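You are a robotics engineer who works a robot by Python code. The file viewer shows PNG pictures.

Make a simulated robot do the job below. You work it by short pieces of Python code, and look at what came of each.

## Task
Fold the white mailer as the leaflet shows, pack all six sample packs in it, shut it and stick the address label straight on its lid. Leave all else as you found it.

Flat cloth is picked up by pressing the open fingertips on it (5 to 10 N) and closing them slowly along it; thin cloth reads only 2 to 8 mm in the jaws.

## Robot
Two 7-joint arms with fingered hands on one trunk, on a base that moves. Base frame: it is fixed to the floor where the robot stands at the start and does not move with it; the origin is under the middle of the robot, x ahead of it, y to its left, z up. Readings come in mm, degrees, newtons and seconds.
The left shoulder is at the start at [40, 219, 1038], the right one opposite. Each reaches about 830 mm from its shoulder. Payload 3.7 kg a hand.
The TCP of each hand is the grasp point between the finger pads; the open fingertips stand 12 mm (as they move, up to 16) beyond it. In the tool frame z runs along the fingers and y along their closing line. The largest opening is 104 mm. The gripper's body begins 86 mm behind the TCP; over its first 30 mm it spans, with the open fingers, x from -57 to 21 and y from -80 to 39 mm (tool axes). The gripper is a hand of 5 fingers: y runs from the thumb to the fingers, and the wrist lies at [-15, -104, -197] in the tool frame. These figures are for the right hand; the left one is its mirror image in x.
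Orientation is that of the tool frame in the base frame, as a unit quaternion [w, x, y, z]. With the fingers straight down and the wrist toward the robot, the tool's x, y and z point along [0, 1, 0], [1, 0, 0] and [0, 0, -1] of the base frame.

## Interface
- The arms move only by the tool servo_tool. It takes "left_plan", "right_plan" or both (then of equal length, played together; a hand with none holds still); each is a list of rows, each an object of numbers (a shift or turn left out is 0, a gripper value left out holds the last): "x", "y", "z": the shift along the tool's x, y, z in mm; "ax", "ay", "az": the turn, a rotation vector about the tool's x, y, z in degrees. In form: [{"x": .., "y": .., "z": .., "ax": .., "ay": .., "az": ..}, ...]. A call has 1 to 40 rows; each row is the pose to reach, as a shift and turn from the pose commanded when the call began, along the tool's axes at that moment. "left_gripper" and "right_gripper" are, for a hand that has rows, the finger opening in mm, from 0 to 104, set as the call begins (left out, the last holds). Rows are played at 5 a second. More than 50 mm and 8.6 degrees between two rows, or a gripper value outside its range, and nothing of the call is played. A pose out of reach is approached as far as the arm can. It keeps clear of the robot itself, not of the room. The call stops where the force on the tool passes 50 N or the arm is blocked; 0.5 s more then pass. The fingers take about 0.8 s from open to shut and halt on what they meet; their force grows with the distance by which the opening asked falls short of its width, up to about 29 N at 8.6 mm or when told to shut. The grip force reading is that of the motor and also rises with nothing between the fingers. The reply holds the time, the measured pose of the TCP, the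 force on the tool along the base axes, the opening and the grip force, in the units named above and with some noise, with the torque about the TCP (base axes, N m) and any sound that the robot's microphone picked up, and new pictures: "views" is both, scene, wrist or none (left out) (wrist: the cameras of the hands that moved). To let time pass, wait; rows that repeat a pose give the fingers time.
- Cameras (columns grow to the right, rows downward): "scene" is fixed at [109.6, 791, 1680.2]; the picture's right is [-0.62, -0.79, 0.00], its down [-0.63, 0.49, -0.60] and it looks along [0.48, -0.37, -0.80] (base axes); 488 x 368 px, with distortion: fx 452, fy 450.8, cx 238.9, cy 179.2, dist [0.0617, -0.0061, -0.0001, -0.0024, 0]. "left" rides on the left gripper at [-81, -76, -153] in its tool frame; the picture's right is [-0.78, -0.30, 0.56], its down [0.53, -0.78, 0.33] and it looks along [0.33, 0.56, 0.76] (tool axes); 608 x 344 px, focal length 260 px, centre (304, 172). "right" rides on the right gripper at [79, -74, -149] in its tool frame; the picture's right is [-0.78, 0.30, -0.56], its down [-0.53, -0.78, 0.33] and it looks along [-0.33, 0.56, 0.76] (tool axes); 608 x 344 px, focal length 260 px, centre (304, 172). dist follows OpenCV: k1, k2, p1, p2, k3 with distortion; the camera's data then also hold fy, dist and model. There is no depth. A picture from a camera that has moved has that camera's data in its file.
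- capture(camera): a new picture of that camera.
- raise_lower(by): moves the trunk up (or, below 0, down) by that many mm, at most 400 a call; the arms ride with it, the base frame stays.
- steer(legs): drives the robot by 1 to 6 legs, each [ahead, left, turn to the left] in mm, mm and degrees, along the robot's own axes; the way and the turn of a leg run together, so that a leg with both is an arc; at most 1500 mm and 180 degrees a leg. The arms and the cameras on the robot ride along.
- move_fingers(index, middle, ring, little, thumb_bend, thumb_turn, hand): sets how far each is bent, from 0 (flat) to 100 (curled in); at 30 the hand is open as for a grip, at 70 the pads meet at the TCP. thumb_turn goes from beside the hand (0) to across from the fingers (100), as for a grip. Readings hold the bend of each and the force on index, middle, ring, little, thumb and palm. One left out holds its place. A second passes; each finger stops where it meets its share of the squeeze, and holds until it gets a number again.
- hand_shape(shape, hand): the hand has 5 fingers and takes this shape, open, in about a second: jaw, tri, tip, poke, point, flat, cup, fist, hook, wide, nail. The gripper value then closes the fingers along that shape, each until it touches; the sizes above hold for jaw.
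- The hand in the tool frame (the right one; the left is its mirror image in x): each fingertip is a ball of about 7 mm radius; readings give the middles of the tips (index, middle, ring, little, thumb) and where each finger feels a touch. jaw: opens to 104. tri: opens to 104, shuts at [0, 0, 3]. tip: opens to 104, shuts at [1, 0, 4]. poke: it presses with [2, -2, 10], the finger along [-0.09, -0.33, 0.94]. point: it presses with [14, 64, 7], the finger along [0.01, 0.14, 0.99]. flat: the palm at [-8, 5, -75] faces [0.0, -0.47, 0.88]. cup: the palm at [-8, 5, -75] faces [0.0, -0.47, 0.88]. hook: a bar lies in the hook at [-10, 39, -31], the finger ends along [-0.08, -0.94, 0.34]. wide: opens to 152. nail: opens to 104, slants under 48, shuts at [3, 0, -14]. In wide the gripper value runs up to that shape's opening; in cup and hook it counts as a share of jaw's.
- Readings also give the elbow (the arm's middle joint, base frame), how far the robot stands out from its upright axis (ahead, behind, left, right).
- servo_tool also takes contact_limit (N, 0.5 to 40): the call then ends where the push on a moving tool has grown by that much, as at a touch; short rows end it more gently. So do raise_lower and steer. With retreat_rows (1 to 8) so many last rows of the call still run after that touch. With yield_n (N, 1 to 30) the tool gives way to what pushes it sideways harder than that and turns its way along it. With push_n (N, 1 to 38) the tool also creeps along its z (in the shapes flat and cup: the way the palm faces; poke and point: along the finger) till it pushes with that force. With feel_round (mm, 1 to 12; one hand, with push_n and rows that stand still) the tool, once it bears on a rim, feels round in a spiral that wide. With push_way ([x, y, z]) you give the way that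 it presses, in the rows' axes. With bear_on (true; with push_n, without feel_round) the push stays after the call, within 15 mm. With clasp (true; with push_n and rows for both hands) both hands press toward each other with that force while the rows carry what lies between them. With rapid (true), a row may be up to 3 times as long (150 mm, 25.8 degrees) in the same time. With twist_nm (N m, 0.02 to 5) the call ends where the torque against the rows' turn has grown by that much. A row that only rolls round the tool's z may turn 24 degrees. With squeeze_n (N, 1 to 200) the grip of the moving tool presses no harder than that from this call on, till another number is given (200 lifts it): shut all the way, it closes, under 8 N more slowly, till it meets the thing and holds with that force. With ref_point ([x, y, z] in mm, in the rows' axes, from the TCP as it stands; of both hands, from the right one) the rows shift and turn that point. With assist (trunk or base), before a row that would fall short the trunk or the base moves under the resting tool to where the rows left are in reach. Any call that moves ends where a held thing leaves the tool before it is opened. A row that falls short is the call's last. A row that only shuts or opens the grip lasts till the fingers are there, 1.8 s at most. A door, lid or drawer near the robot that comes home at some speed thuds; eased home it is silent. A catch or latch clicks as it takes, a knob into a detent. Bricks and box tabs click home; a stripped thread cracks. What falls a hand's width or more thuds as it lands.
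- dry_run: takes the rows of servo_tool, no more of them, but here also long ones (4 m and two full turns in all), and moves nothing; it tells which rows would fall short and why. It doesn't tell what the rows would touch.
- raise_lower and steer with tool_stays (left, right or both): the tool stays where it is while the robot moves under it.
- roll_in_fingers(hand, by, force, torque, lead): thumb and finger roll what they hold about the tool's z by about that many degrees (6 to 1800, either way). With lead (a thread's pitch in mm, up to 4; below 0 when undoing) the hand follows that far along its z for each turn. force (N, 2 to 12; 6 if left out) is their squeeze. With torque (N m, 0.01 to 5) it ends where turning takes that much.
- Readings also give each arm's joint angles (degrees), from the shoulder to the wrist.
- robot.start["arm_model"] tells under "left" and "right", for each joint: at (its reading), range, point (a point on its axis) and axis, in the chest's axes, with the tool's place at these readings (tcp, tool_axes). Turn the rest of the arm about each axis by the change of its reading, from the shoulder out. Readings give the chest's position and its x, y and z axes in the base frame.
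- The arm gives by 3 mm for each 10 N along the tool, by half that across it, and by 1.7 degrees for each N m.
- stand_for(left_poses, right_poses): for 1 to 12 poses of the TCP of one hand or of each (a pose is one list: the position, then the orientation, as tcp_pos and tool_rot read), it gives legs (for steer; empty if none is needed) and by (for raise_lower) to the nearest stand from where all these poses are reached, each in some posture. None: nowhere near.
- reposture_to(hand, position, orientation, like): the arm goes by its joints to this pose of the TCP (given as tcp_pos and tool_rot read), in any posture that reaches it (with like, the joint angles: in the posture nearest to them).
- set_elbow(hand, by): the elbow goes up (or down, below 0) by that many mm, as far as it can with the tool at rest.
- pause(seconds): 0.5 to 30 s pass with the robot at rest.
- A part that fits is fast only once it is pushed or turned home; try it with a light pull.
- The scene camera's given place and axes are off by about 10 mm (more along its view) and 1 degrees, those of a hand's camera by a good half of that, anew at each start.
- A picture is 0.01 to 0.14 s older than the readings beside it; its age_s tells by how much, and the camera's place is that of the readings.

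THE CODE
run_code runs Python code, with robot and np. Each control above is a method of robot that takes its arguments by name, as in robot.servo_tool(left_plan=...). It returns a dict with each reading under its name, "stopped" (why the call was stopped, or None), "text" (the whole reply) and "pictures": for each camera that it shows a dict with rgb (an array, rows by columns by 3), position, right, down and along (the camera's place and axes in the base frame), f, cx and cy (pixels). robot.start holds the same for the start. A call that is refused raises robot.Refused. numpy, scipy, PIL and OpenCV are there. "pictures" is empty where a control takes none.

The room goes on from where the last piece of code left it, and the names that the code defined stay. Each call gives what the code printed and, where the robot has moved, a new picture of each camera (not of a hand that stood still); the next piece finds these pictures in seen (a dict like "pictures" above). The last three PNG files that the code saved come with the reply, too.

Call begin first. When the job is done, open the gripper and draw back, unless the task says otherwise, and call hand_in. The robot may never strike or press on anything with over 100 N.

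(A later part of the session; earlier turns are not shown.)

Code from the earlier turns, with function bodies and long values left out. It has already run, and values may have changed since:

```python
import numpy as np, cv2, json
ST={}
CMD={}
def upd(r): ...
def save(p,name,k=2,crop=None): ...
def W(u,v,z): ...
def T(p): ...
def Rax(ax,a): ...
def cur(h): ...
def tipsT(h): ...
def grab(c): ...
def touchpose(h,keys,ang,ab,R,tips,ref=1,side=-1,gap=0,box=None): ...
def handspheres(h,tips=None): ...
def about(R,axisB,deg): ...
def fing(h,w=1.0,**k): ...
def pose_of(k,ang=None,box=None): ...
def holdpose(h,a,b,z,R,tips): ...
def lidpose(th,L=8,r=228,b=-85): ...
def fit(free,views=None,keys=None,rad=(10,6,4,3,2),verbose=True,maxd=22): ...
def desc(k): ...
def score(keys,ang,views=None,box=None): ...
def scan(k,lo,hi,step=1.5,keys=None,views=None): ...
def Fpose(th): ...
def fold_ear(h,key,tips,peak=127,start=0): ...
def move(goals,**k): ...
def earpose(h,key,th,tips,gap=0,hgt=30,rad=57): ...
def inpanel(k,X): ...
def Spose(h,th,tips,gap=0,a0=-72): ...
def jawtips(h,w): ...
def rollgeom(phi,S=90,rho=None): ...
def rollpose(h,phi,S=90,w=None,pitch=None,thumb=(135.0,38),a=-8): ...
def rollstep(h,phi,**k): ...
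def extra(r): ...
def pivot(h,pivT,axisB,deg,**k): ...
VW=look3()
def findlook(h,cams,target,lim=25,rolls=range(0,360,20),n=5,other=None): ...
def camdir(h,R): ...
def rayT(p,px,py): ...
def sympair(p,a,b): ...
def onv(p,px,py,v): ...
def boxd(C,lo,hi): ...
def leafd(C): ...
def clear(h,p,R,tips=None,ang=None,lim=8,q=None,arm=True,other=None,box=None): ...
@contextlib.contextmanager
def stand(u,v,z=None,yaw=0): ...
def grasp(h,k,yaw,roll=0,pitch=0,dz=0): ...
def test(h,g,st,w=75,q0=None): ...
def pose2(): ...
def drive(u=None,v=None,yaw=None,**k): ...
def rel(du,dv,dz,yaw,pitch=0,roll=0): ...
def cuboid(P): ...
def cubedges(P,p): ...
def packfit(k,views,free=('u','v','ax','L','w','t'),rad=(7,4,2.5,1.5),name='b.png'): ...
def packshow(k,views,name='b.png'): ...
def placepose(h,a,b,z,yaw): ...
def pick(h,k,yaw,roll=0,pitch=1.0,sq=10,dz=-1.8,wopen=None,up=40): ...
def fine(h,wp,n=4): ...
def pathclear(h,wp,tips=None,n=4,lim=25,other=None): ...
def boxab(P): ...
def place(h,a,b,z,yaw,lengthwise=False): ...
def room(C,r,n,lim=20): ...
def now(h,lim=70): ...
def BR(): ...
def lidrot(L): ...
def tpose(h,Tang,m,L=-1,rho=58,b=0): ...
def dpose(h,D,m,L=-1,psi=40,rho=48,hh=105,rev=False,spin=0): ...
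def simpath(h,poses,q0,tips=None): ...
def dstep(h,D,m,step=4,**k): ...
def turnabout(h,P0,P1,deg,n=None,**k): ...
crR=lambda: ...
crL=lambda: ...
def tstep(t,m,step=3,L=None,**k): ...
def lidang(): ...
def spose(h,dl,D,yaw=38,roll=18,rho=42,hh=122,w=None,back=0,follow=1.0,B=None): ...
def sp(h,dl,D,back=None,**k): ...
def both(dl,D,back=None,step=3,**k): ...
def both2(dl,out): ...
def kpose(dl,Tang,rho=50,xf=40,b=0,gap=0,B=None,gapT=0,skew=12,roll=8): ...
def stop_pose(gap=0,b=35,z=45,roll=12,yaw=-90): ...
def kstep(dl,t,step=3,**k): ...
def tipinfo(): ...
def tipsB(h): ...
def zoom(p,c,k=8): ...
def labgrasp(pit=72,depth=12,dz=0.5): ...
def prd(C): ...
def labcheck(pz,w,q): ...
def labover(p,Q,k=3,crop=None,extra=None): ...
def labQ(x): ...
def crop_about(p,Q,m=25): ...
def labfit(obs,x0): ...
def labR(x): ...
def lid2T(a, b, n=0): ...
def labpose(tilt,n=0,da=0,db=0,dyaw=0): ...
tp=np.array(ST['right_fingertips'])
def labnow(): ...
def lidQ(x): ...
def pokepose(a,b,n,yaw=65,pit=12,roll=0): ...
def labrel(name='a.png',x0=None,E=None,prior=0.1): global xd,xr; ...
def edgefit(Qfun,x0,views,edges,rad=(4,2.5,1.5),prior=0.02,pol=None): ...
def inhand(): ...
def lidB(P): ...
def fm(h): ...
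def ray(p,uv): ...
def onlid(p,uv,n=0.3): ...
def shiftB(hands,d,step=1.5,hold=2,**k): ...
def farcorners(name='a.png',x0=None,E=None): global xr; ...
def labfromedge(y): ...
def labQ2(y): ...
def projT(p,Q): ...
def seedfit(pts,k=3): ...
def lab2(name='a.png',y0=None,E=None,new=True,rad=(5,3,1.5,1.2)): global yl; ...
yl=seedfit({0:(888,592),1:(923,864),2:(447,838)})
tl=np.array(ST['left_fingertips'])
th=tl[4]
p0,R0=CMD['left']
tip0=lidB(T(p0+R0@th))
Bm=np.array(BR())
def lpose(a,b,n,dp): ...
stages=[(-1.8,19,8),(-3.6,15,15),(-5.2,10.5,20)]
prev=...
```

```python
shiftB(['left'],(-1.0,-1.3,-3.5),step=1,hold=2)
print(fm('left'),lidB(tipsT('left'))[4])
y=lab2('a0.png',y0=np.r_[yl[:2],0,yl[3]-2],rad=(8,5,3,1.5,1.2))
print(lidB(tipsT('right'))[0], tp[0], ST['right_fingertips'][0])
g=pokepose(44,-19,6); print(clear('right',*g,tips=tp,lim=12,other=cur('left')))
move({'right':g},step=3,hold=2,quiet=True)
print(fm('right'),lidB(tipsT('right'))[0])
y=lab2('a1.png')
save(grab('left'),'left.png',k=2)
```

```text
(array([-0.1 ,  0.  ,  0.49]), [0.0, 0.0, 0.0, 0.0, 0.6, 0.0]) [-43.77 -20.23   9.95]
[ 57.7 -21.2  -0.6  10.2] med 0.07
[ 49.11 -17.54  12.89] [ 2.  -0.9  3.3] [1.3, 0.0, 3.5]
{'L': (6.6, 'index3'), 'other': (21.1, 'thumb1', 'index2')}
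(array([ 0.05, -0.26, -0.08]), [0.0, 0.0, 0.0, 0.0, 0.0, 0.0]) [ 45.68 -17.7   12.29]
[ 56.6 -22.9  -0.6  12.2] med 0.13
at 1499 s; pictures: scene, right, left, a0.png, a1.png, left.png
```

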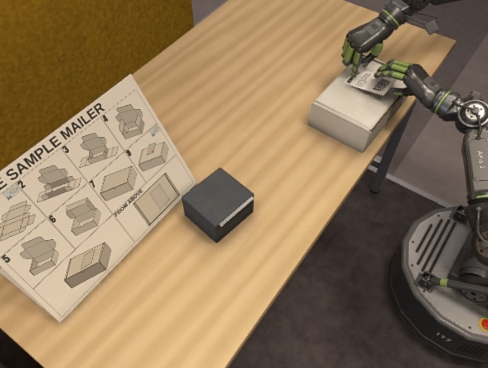

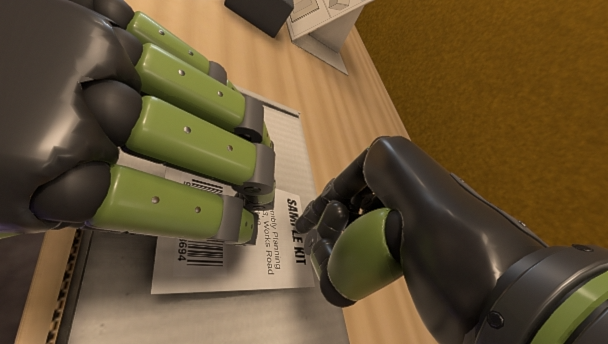

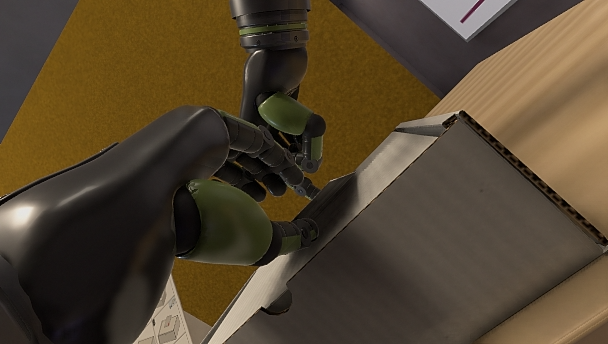

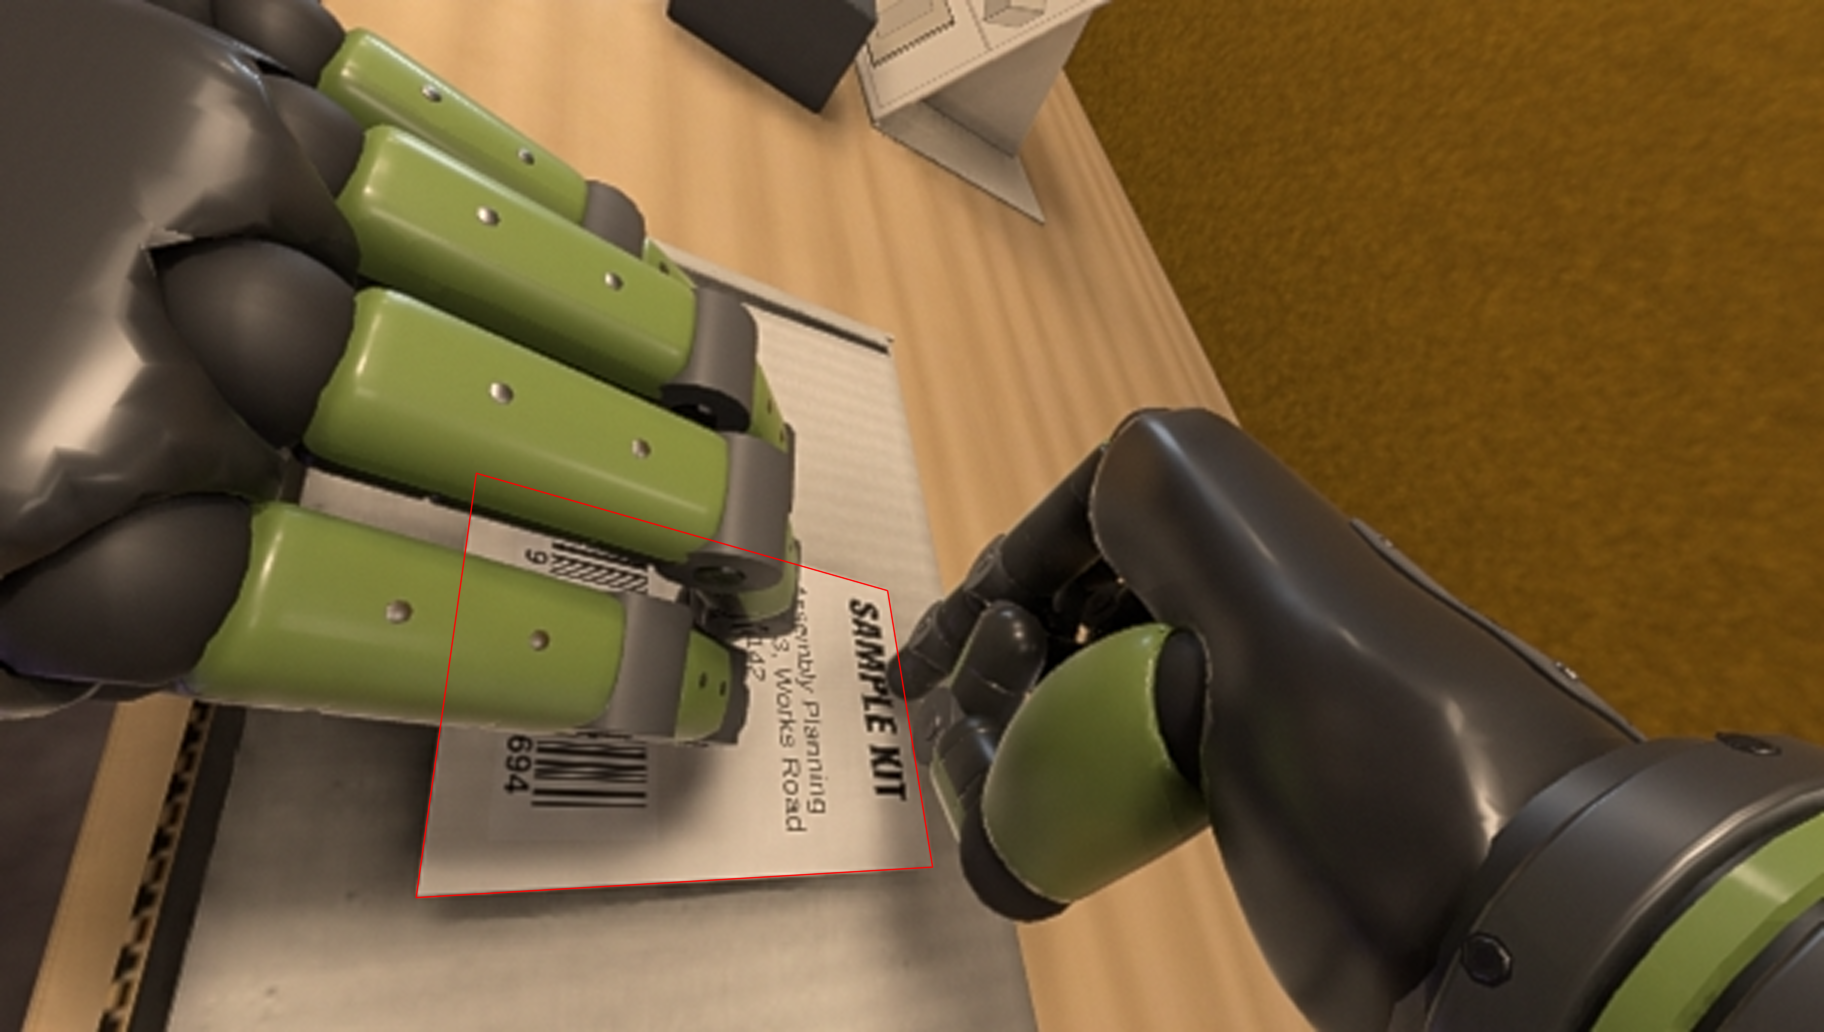

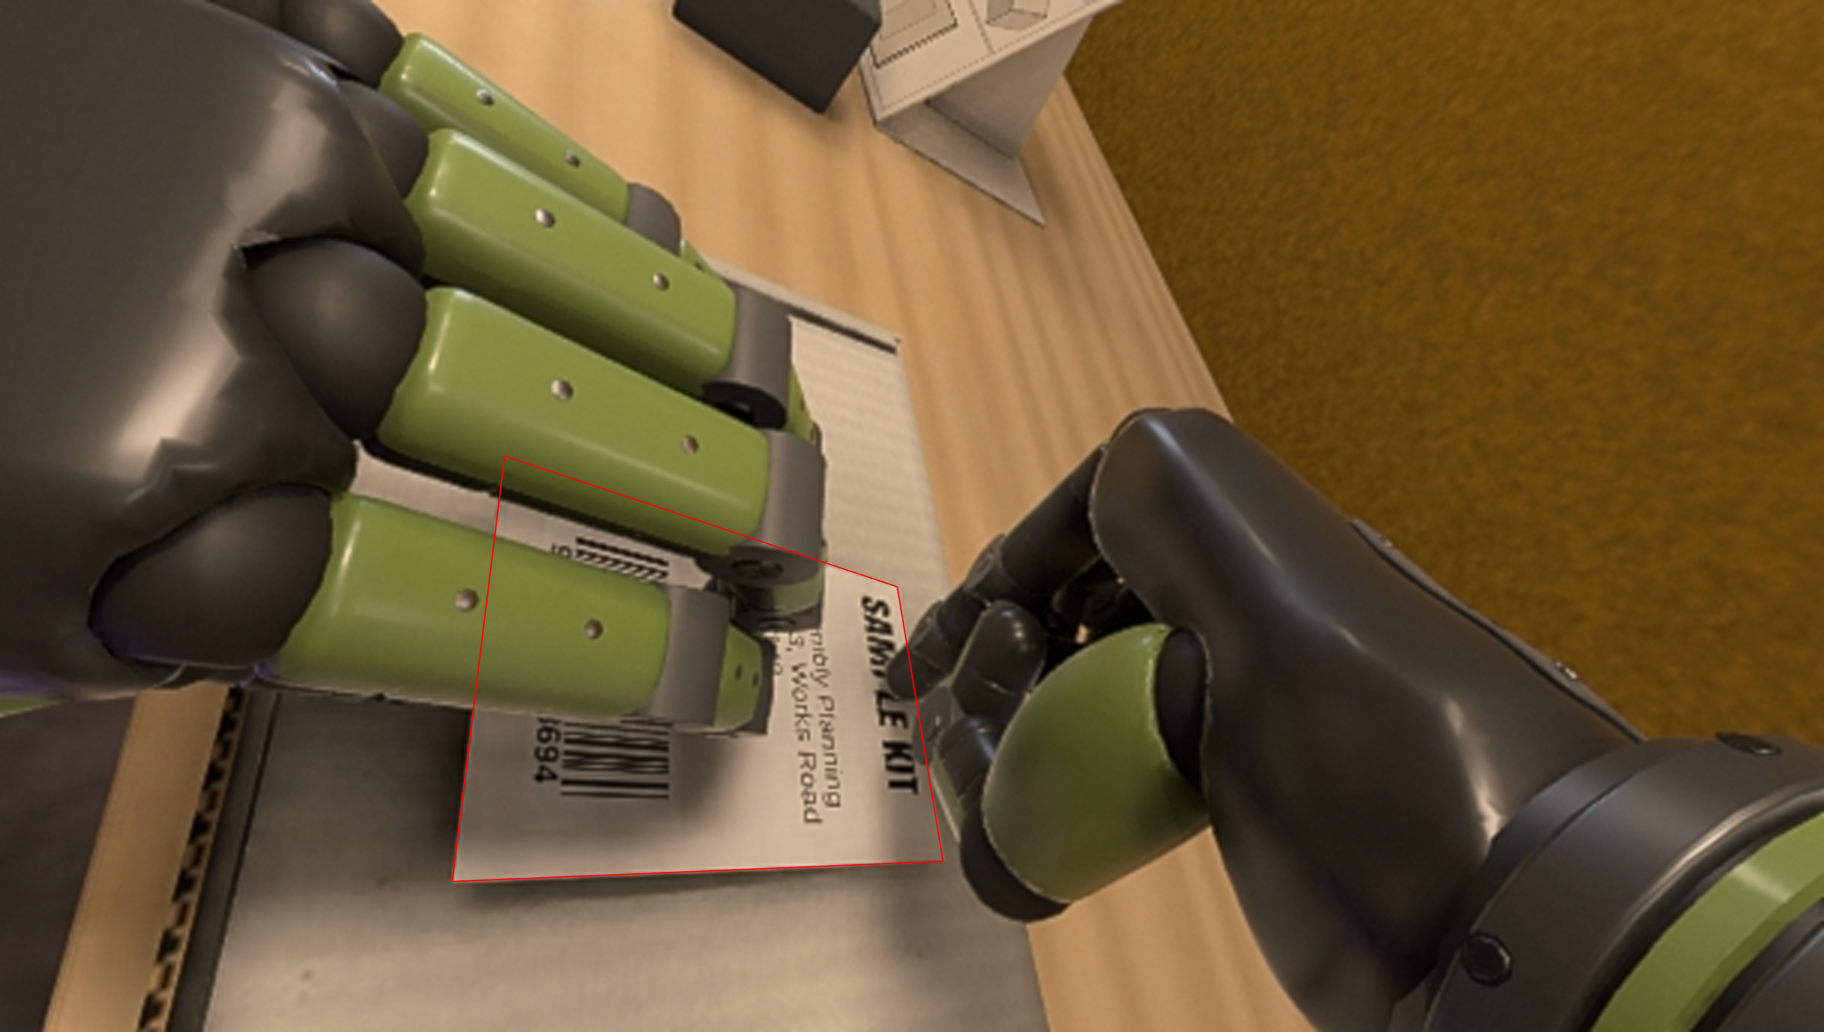

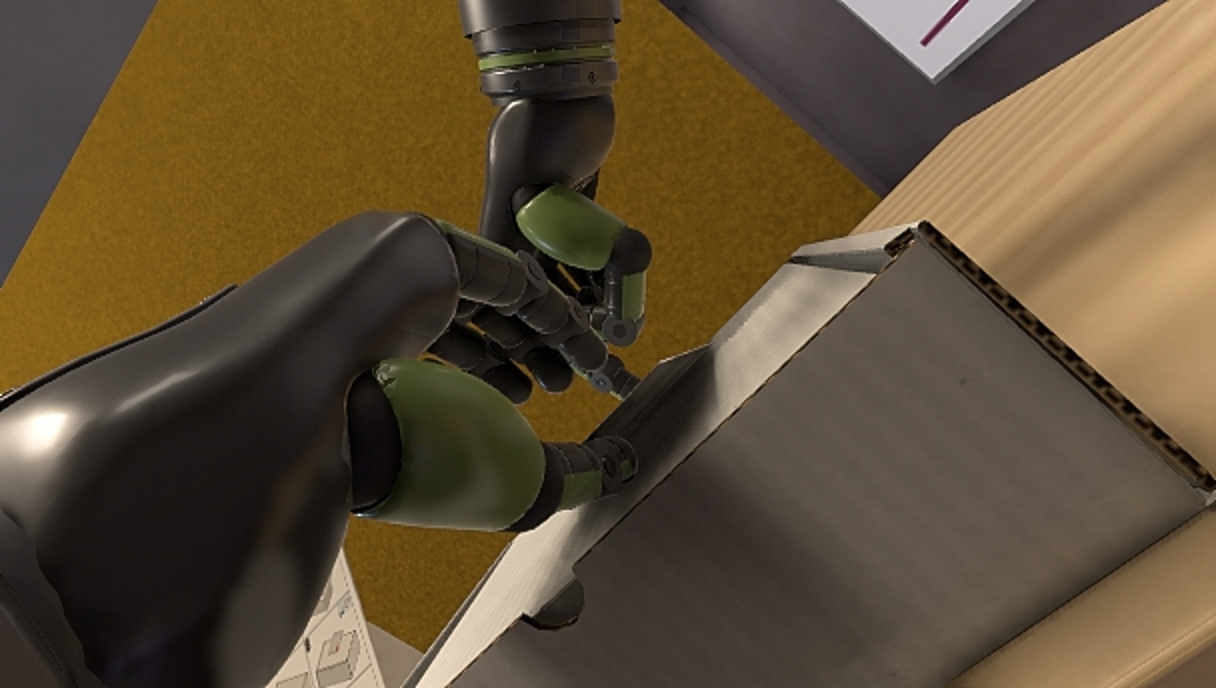

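```python
shiftB(['left'],(0,-0.4,1.0),step=1,hold=1)
shiftB(['right'],(0,0,-1.5),step=1,hold=1)
Rr=CMD['right'][1]
way=(Rr.T@np.array([0,0,-1.0])).round(3).tolist(); print(way)
r=robot.servo_tool(right_plan=[{'x':0}]*8,push_n=1.5,push_way=way,bear_on=True)
upd(r)
print({k:v for k,v in r.items() if k not in('pictures','text') and ('right' in k or k=='stopped')})
print(fm('right'),fm('left'),lidB(tipsT('right'))[0])
y=lab2('a1.png',y0=np.array([57.5,-21.5,-0.5,11]),rad=(8,5,3,1.5,1.2))
```

```text
[0.004, -0.21, 0.978]
{'stopped': None, 'right_tcp_pos': [668.4, -19.3, 894.7], 'right_tool_rot': [0.012, 0.093, 0.99, 0.105], 'right_ft_force': [0.5, 0.0, 1.3], 'right_mean force': [0.17, -0.08, 1.37], 'right_still pressing with': 1.5, 'right_wrist_torque': [0.02, 0.0, 0.05], 'right_width': 0.0, 'right_finger_force': 0.1, 'right_shape': 'poke', 'right_bend': [71.0, 93.0, 95.0, 96.0, 100.0, 100.0], 'right_finger forces': [1.7, 0.0, 0.0, 0.1, 0.1, 0.1], 'right_fingertips': [[2.1, -0.3, 2.9], [-8.7, -3.9, -47.2], [-25.1, -6.4, -54.7], [-36.4, -8.4, -62.9], [6.6, -2.5, -41.2]], 'right_touch': [[5.2, 4.1, 10.9], None, None, None, None], 'right_joint angles': [74.8, 12.1, -77.5, 73.0, 77.4, -45.1, -6.1], 'right_elbow': [559.2, -444.0, 1051.0], "right joints allow a turn about the tool's z of": [130.0, -50.0]}
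(array([0.63, 0.07, 1.72]), [1.4, 0.0, 0.0, 0.1, 0.0, 0.0]) (array([-0.06,  0.17, -0.21]), [0.0, 0.0, 0.0, 0.0, 0.1, 0.0]) [ 45.8  -16.29   8.19]
[ 63.4 -21.4  -2.3  -0.5] med 0.16
at 1504 s; pictures: scene, right, a1.png
```

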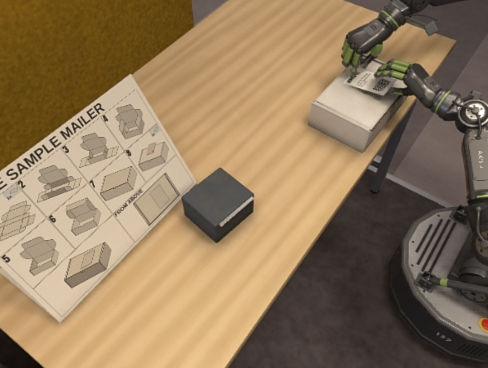

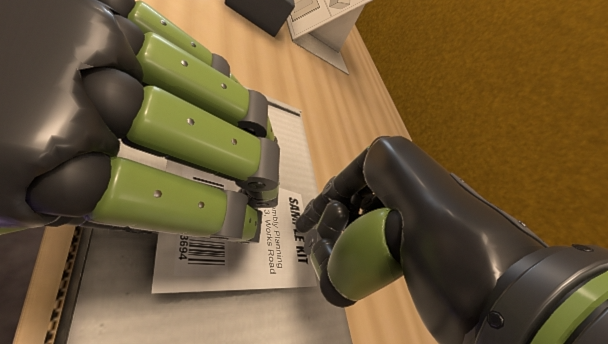

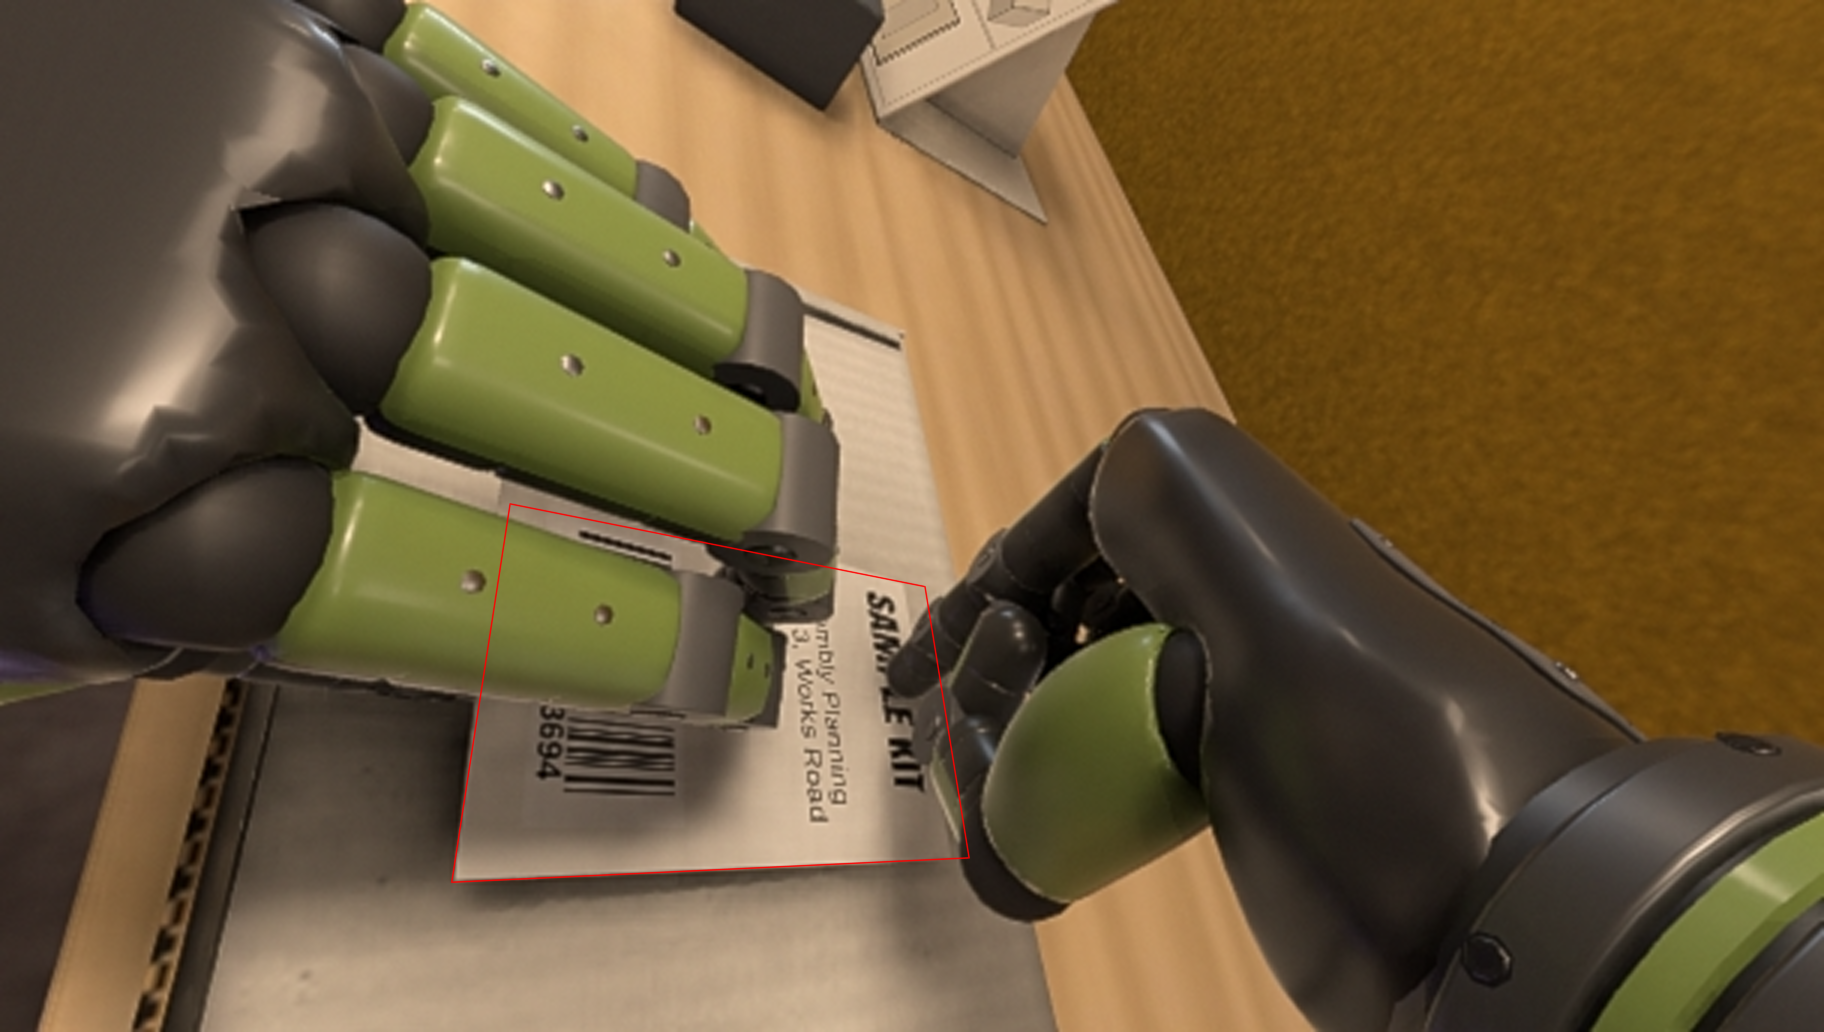

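```python
yl=seedfit({0:(903,585),1:(950,858),2:(455,880)})
print(lab2('a0.png',new=False,rad=(1.5,1.2)))
r=shiftB(['left'],(-12,0,0),step=1.0,hold=2)
print(r['stopped'],fm('right'),fm('left'),lidB(tipsT('left'))[4])
save(grab('left'),'left.png',k=2); save(grab('right'),'right.png',k=3)
```

```text
seed [ 56.39 -21.46  -0.52  11.87] 0.7470059631195909
[ 56.7 -21.3  -0.5  11.2] med 0.1
[ 56.66 -21.33  -0.47  11.16]
None (array([-0.39, -0.58,  1.63]), [1.2, 0.0, 0.0, 0.0, 0.1, 0.0]) (array([-0.22,  0.16, -0.14]), [0.0, 0.0, 0.0, 0.1, 0.1, 0.1]) [-55.6  -20.37  10.31]
at 1508 s; pictures: scene, left, a0.png, left.png, right.png
```

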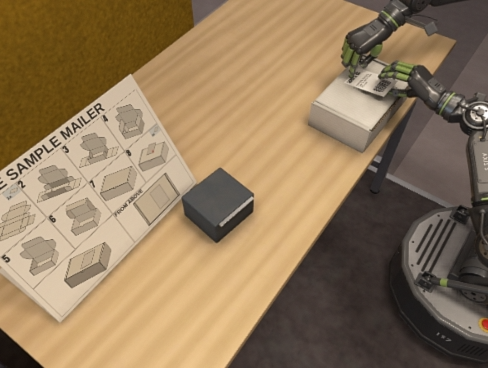

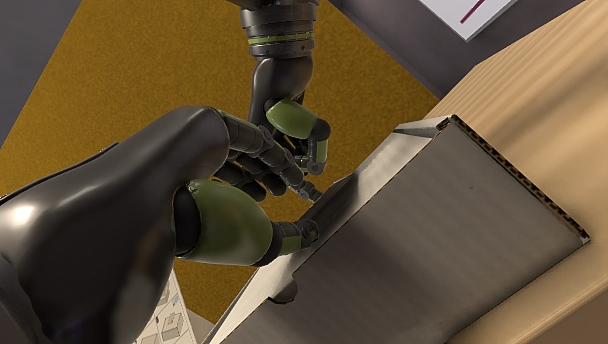

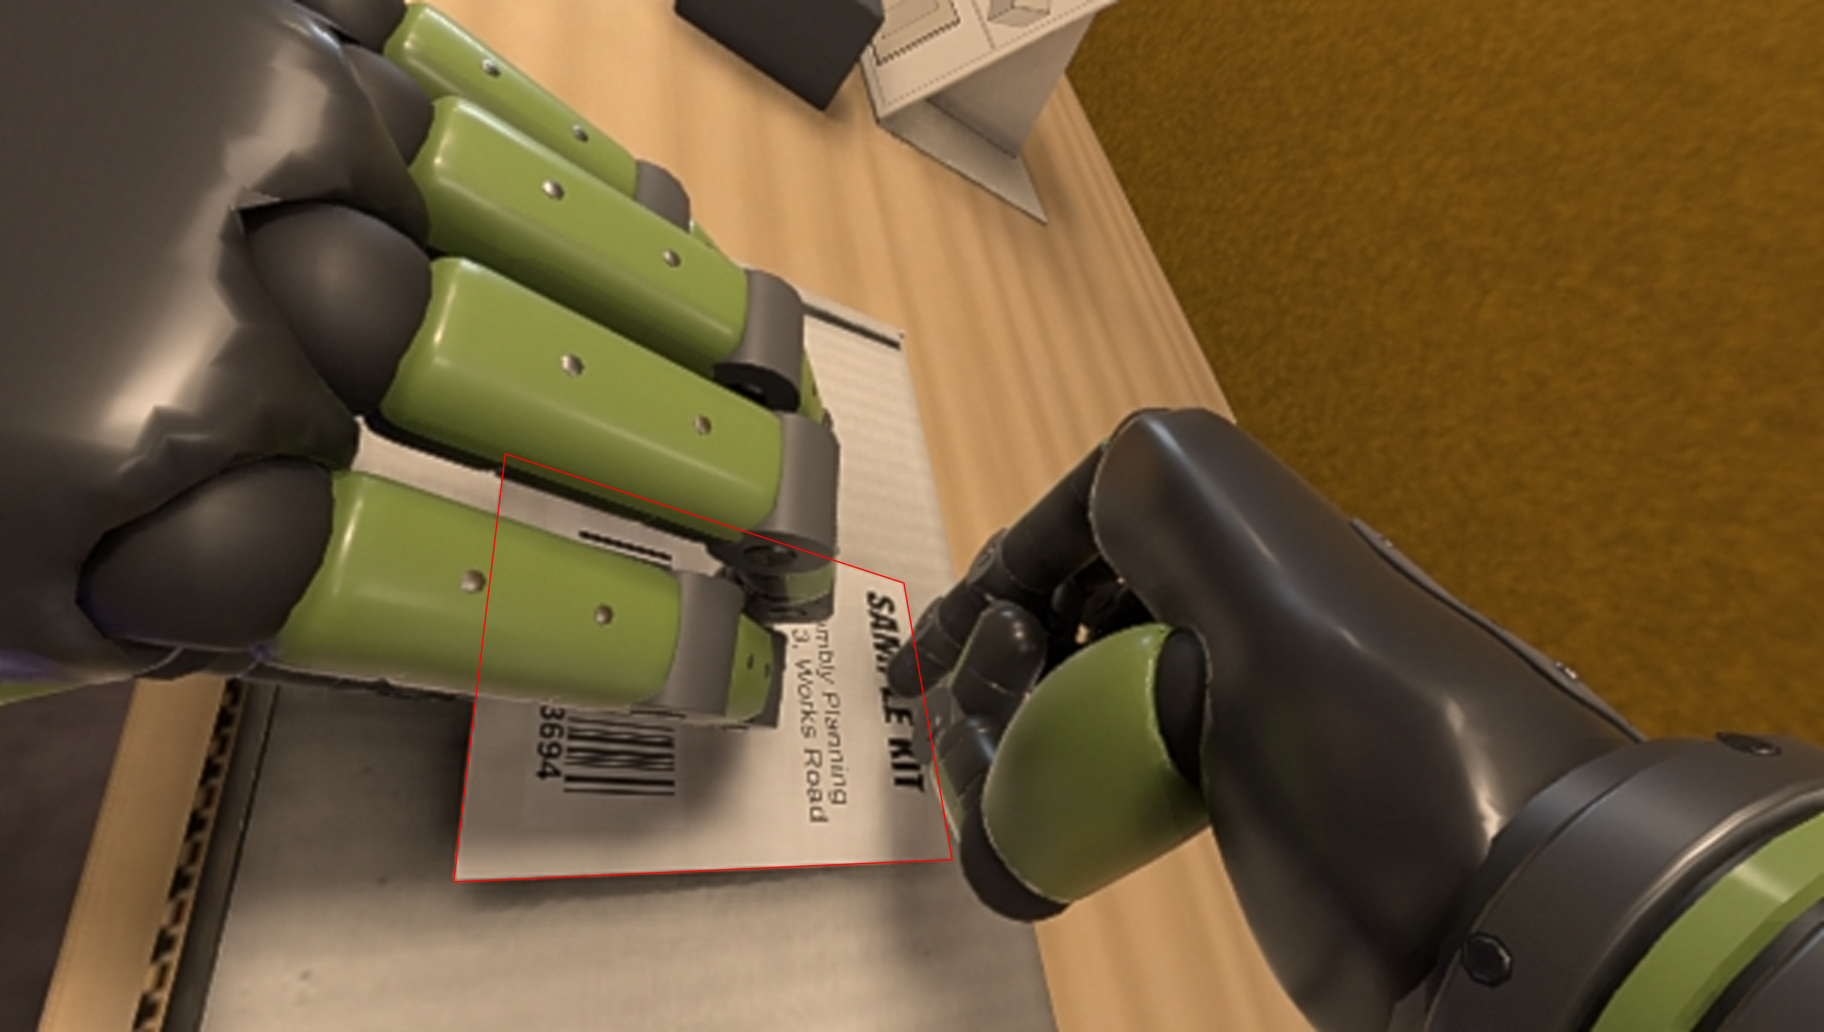

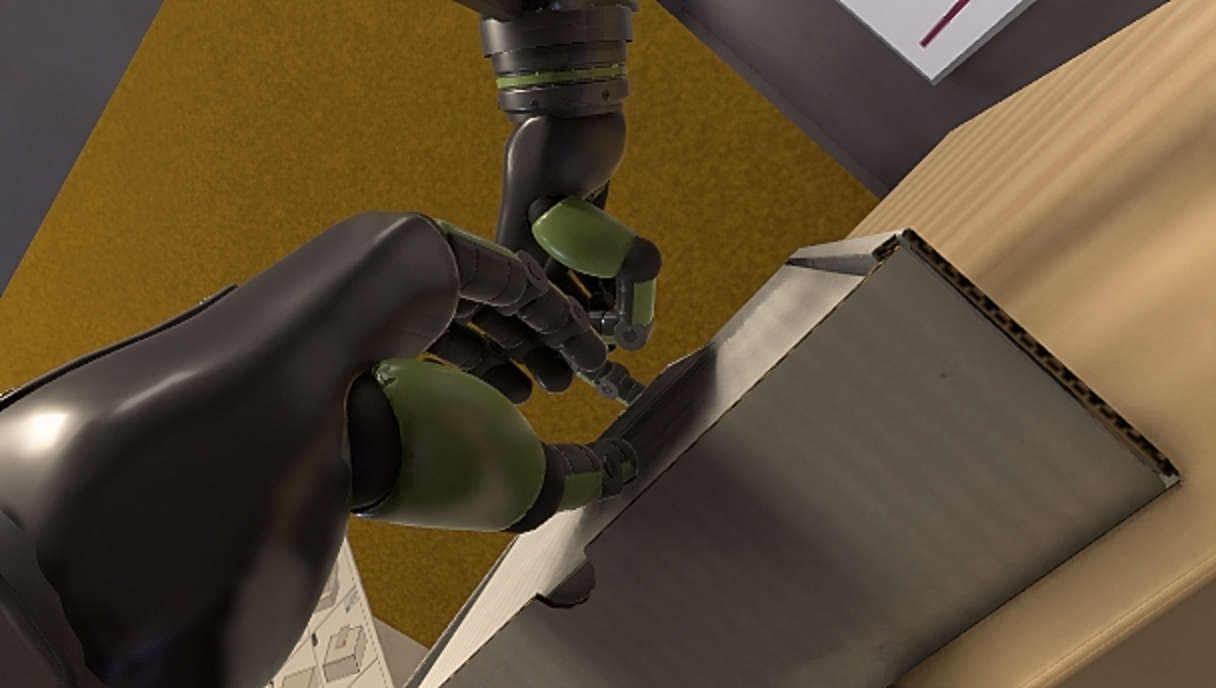

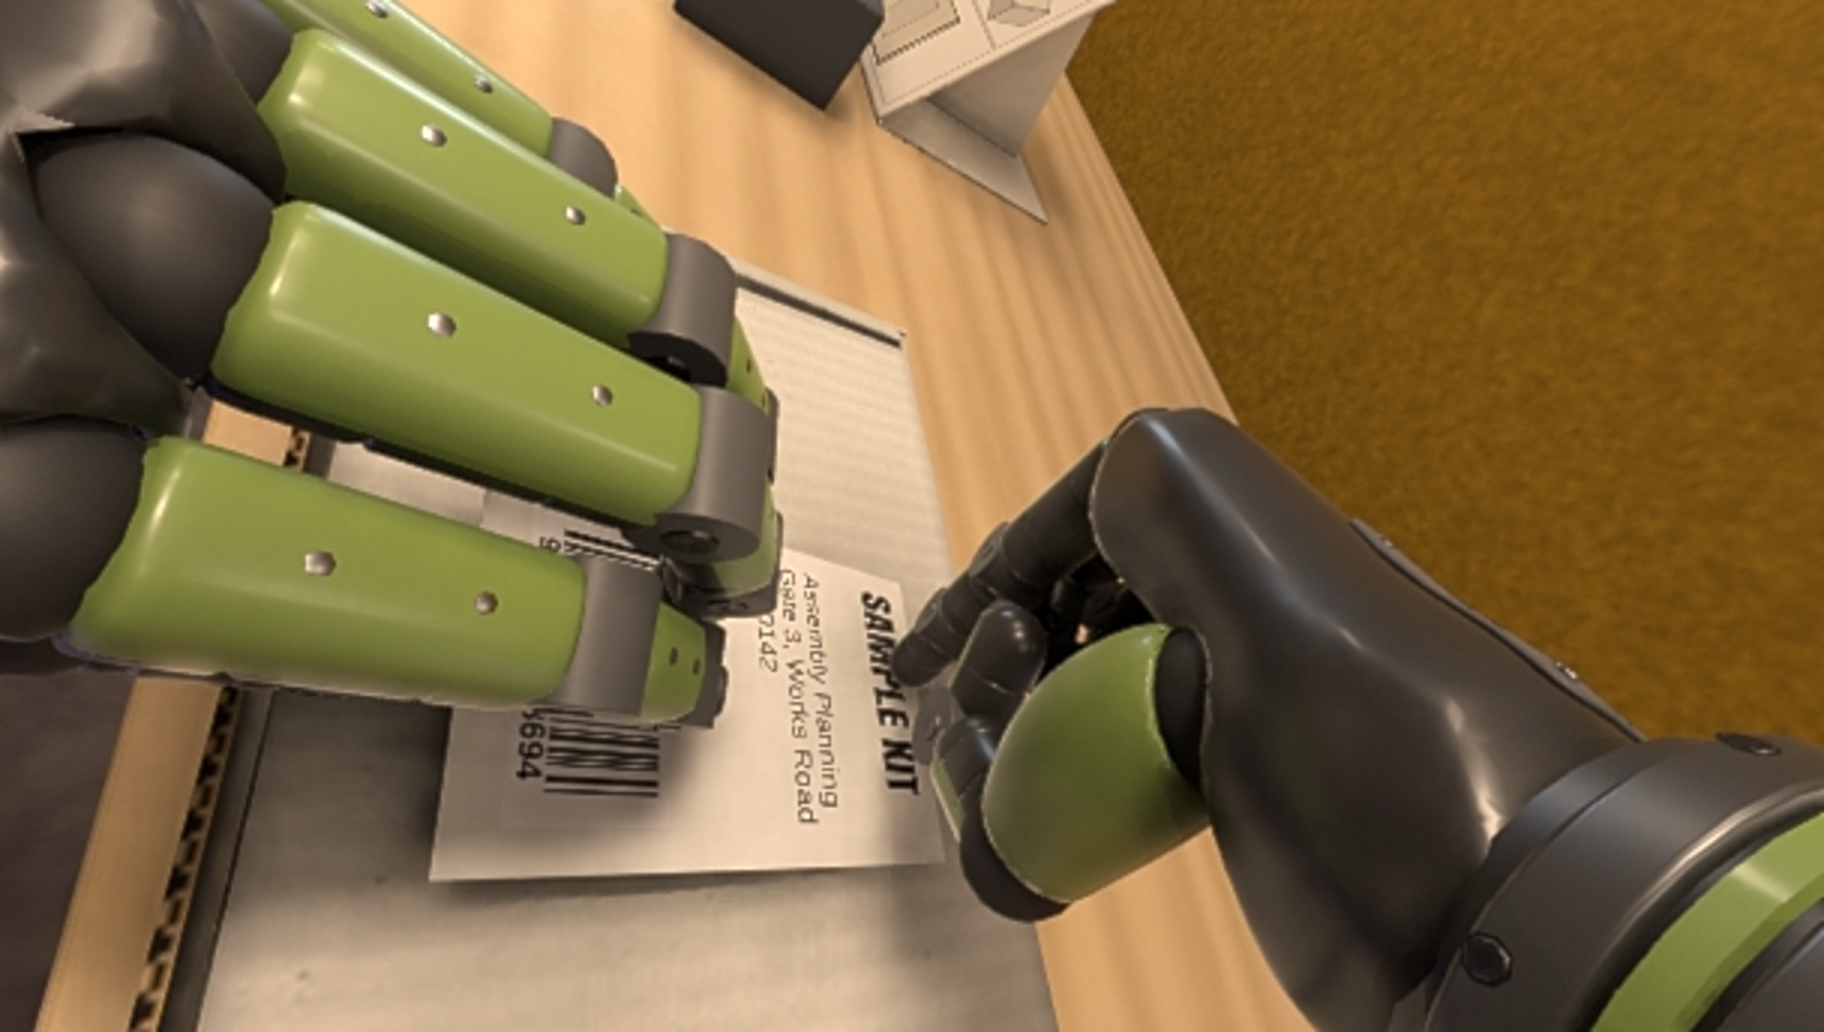

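```python
VW['right']=grab('right')
yl=seedfit({0:(900,584),1:(943,860),2:(430,881)})
print(lab2('a0.png',new=False,rad=(1.5,1.2)))
r=shiftB(['left'],(-6,0,0),step=0.6,hold=2)
print(r['stopped'],fm('right'),fm('left'),lidB(tipsT('left'))[4])
save(grab('left'),'left.png',k=2); save(grab('right'),'right.png',k=3)
```

```text
seed [ 54.27 -22.6   -0.9   10.75] 0.6016830292041959
[ 54.3 -22.8  -1.   10.5] med 0.07
[ 54.3  -22.82  -1.    10.46]
None (array([-0.01, -0.51,  1.67]), [1.0, 0.1, 0.1, 0.0, 0.0, 0.0]) (array([-0.1 , -0.37,  0.  ]), [0.0, 0.1, 0.0, 0.0, 0.1, 0.0]) [-62.42 -19.15   9.83]
at 1512 s; pictures: scene, left, a0.png, left.png, right.png
```

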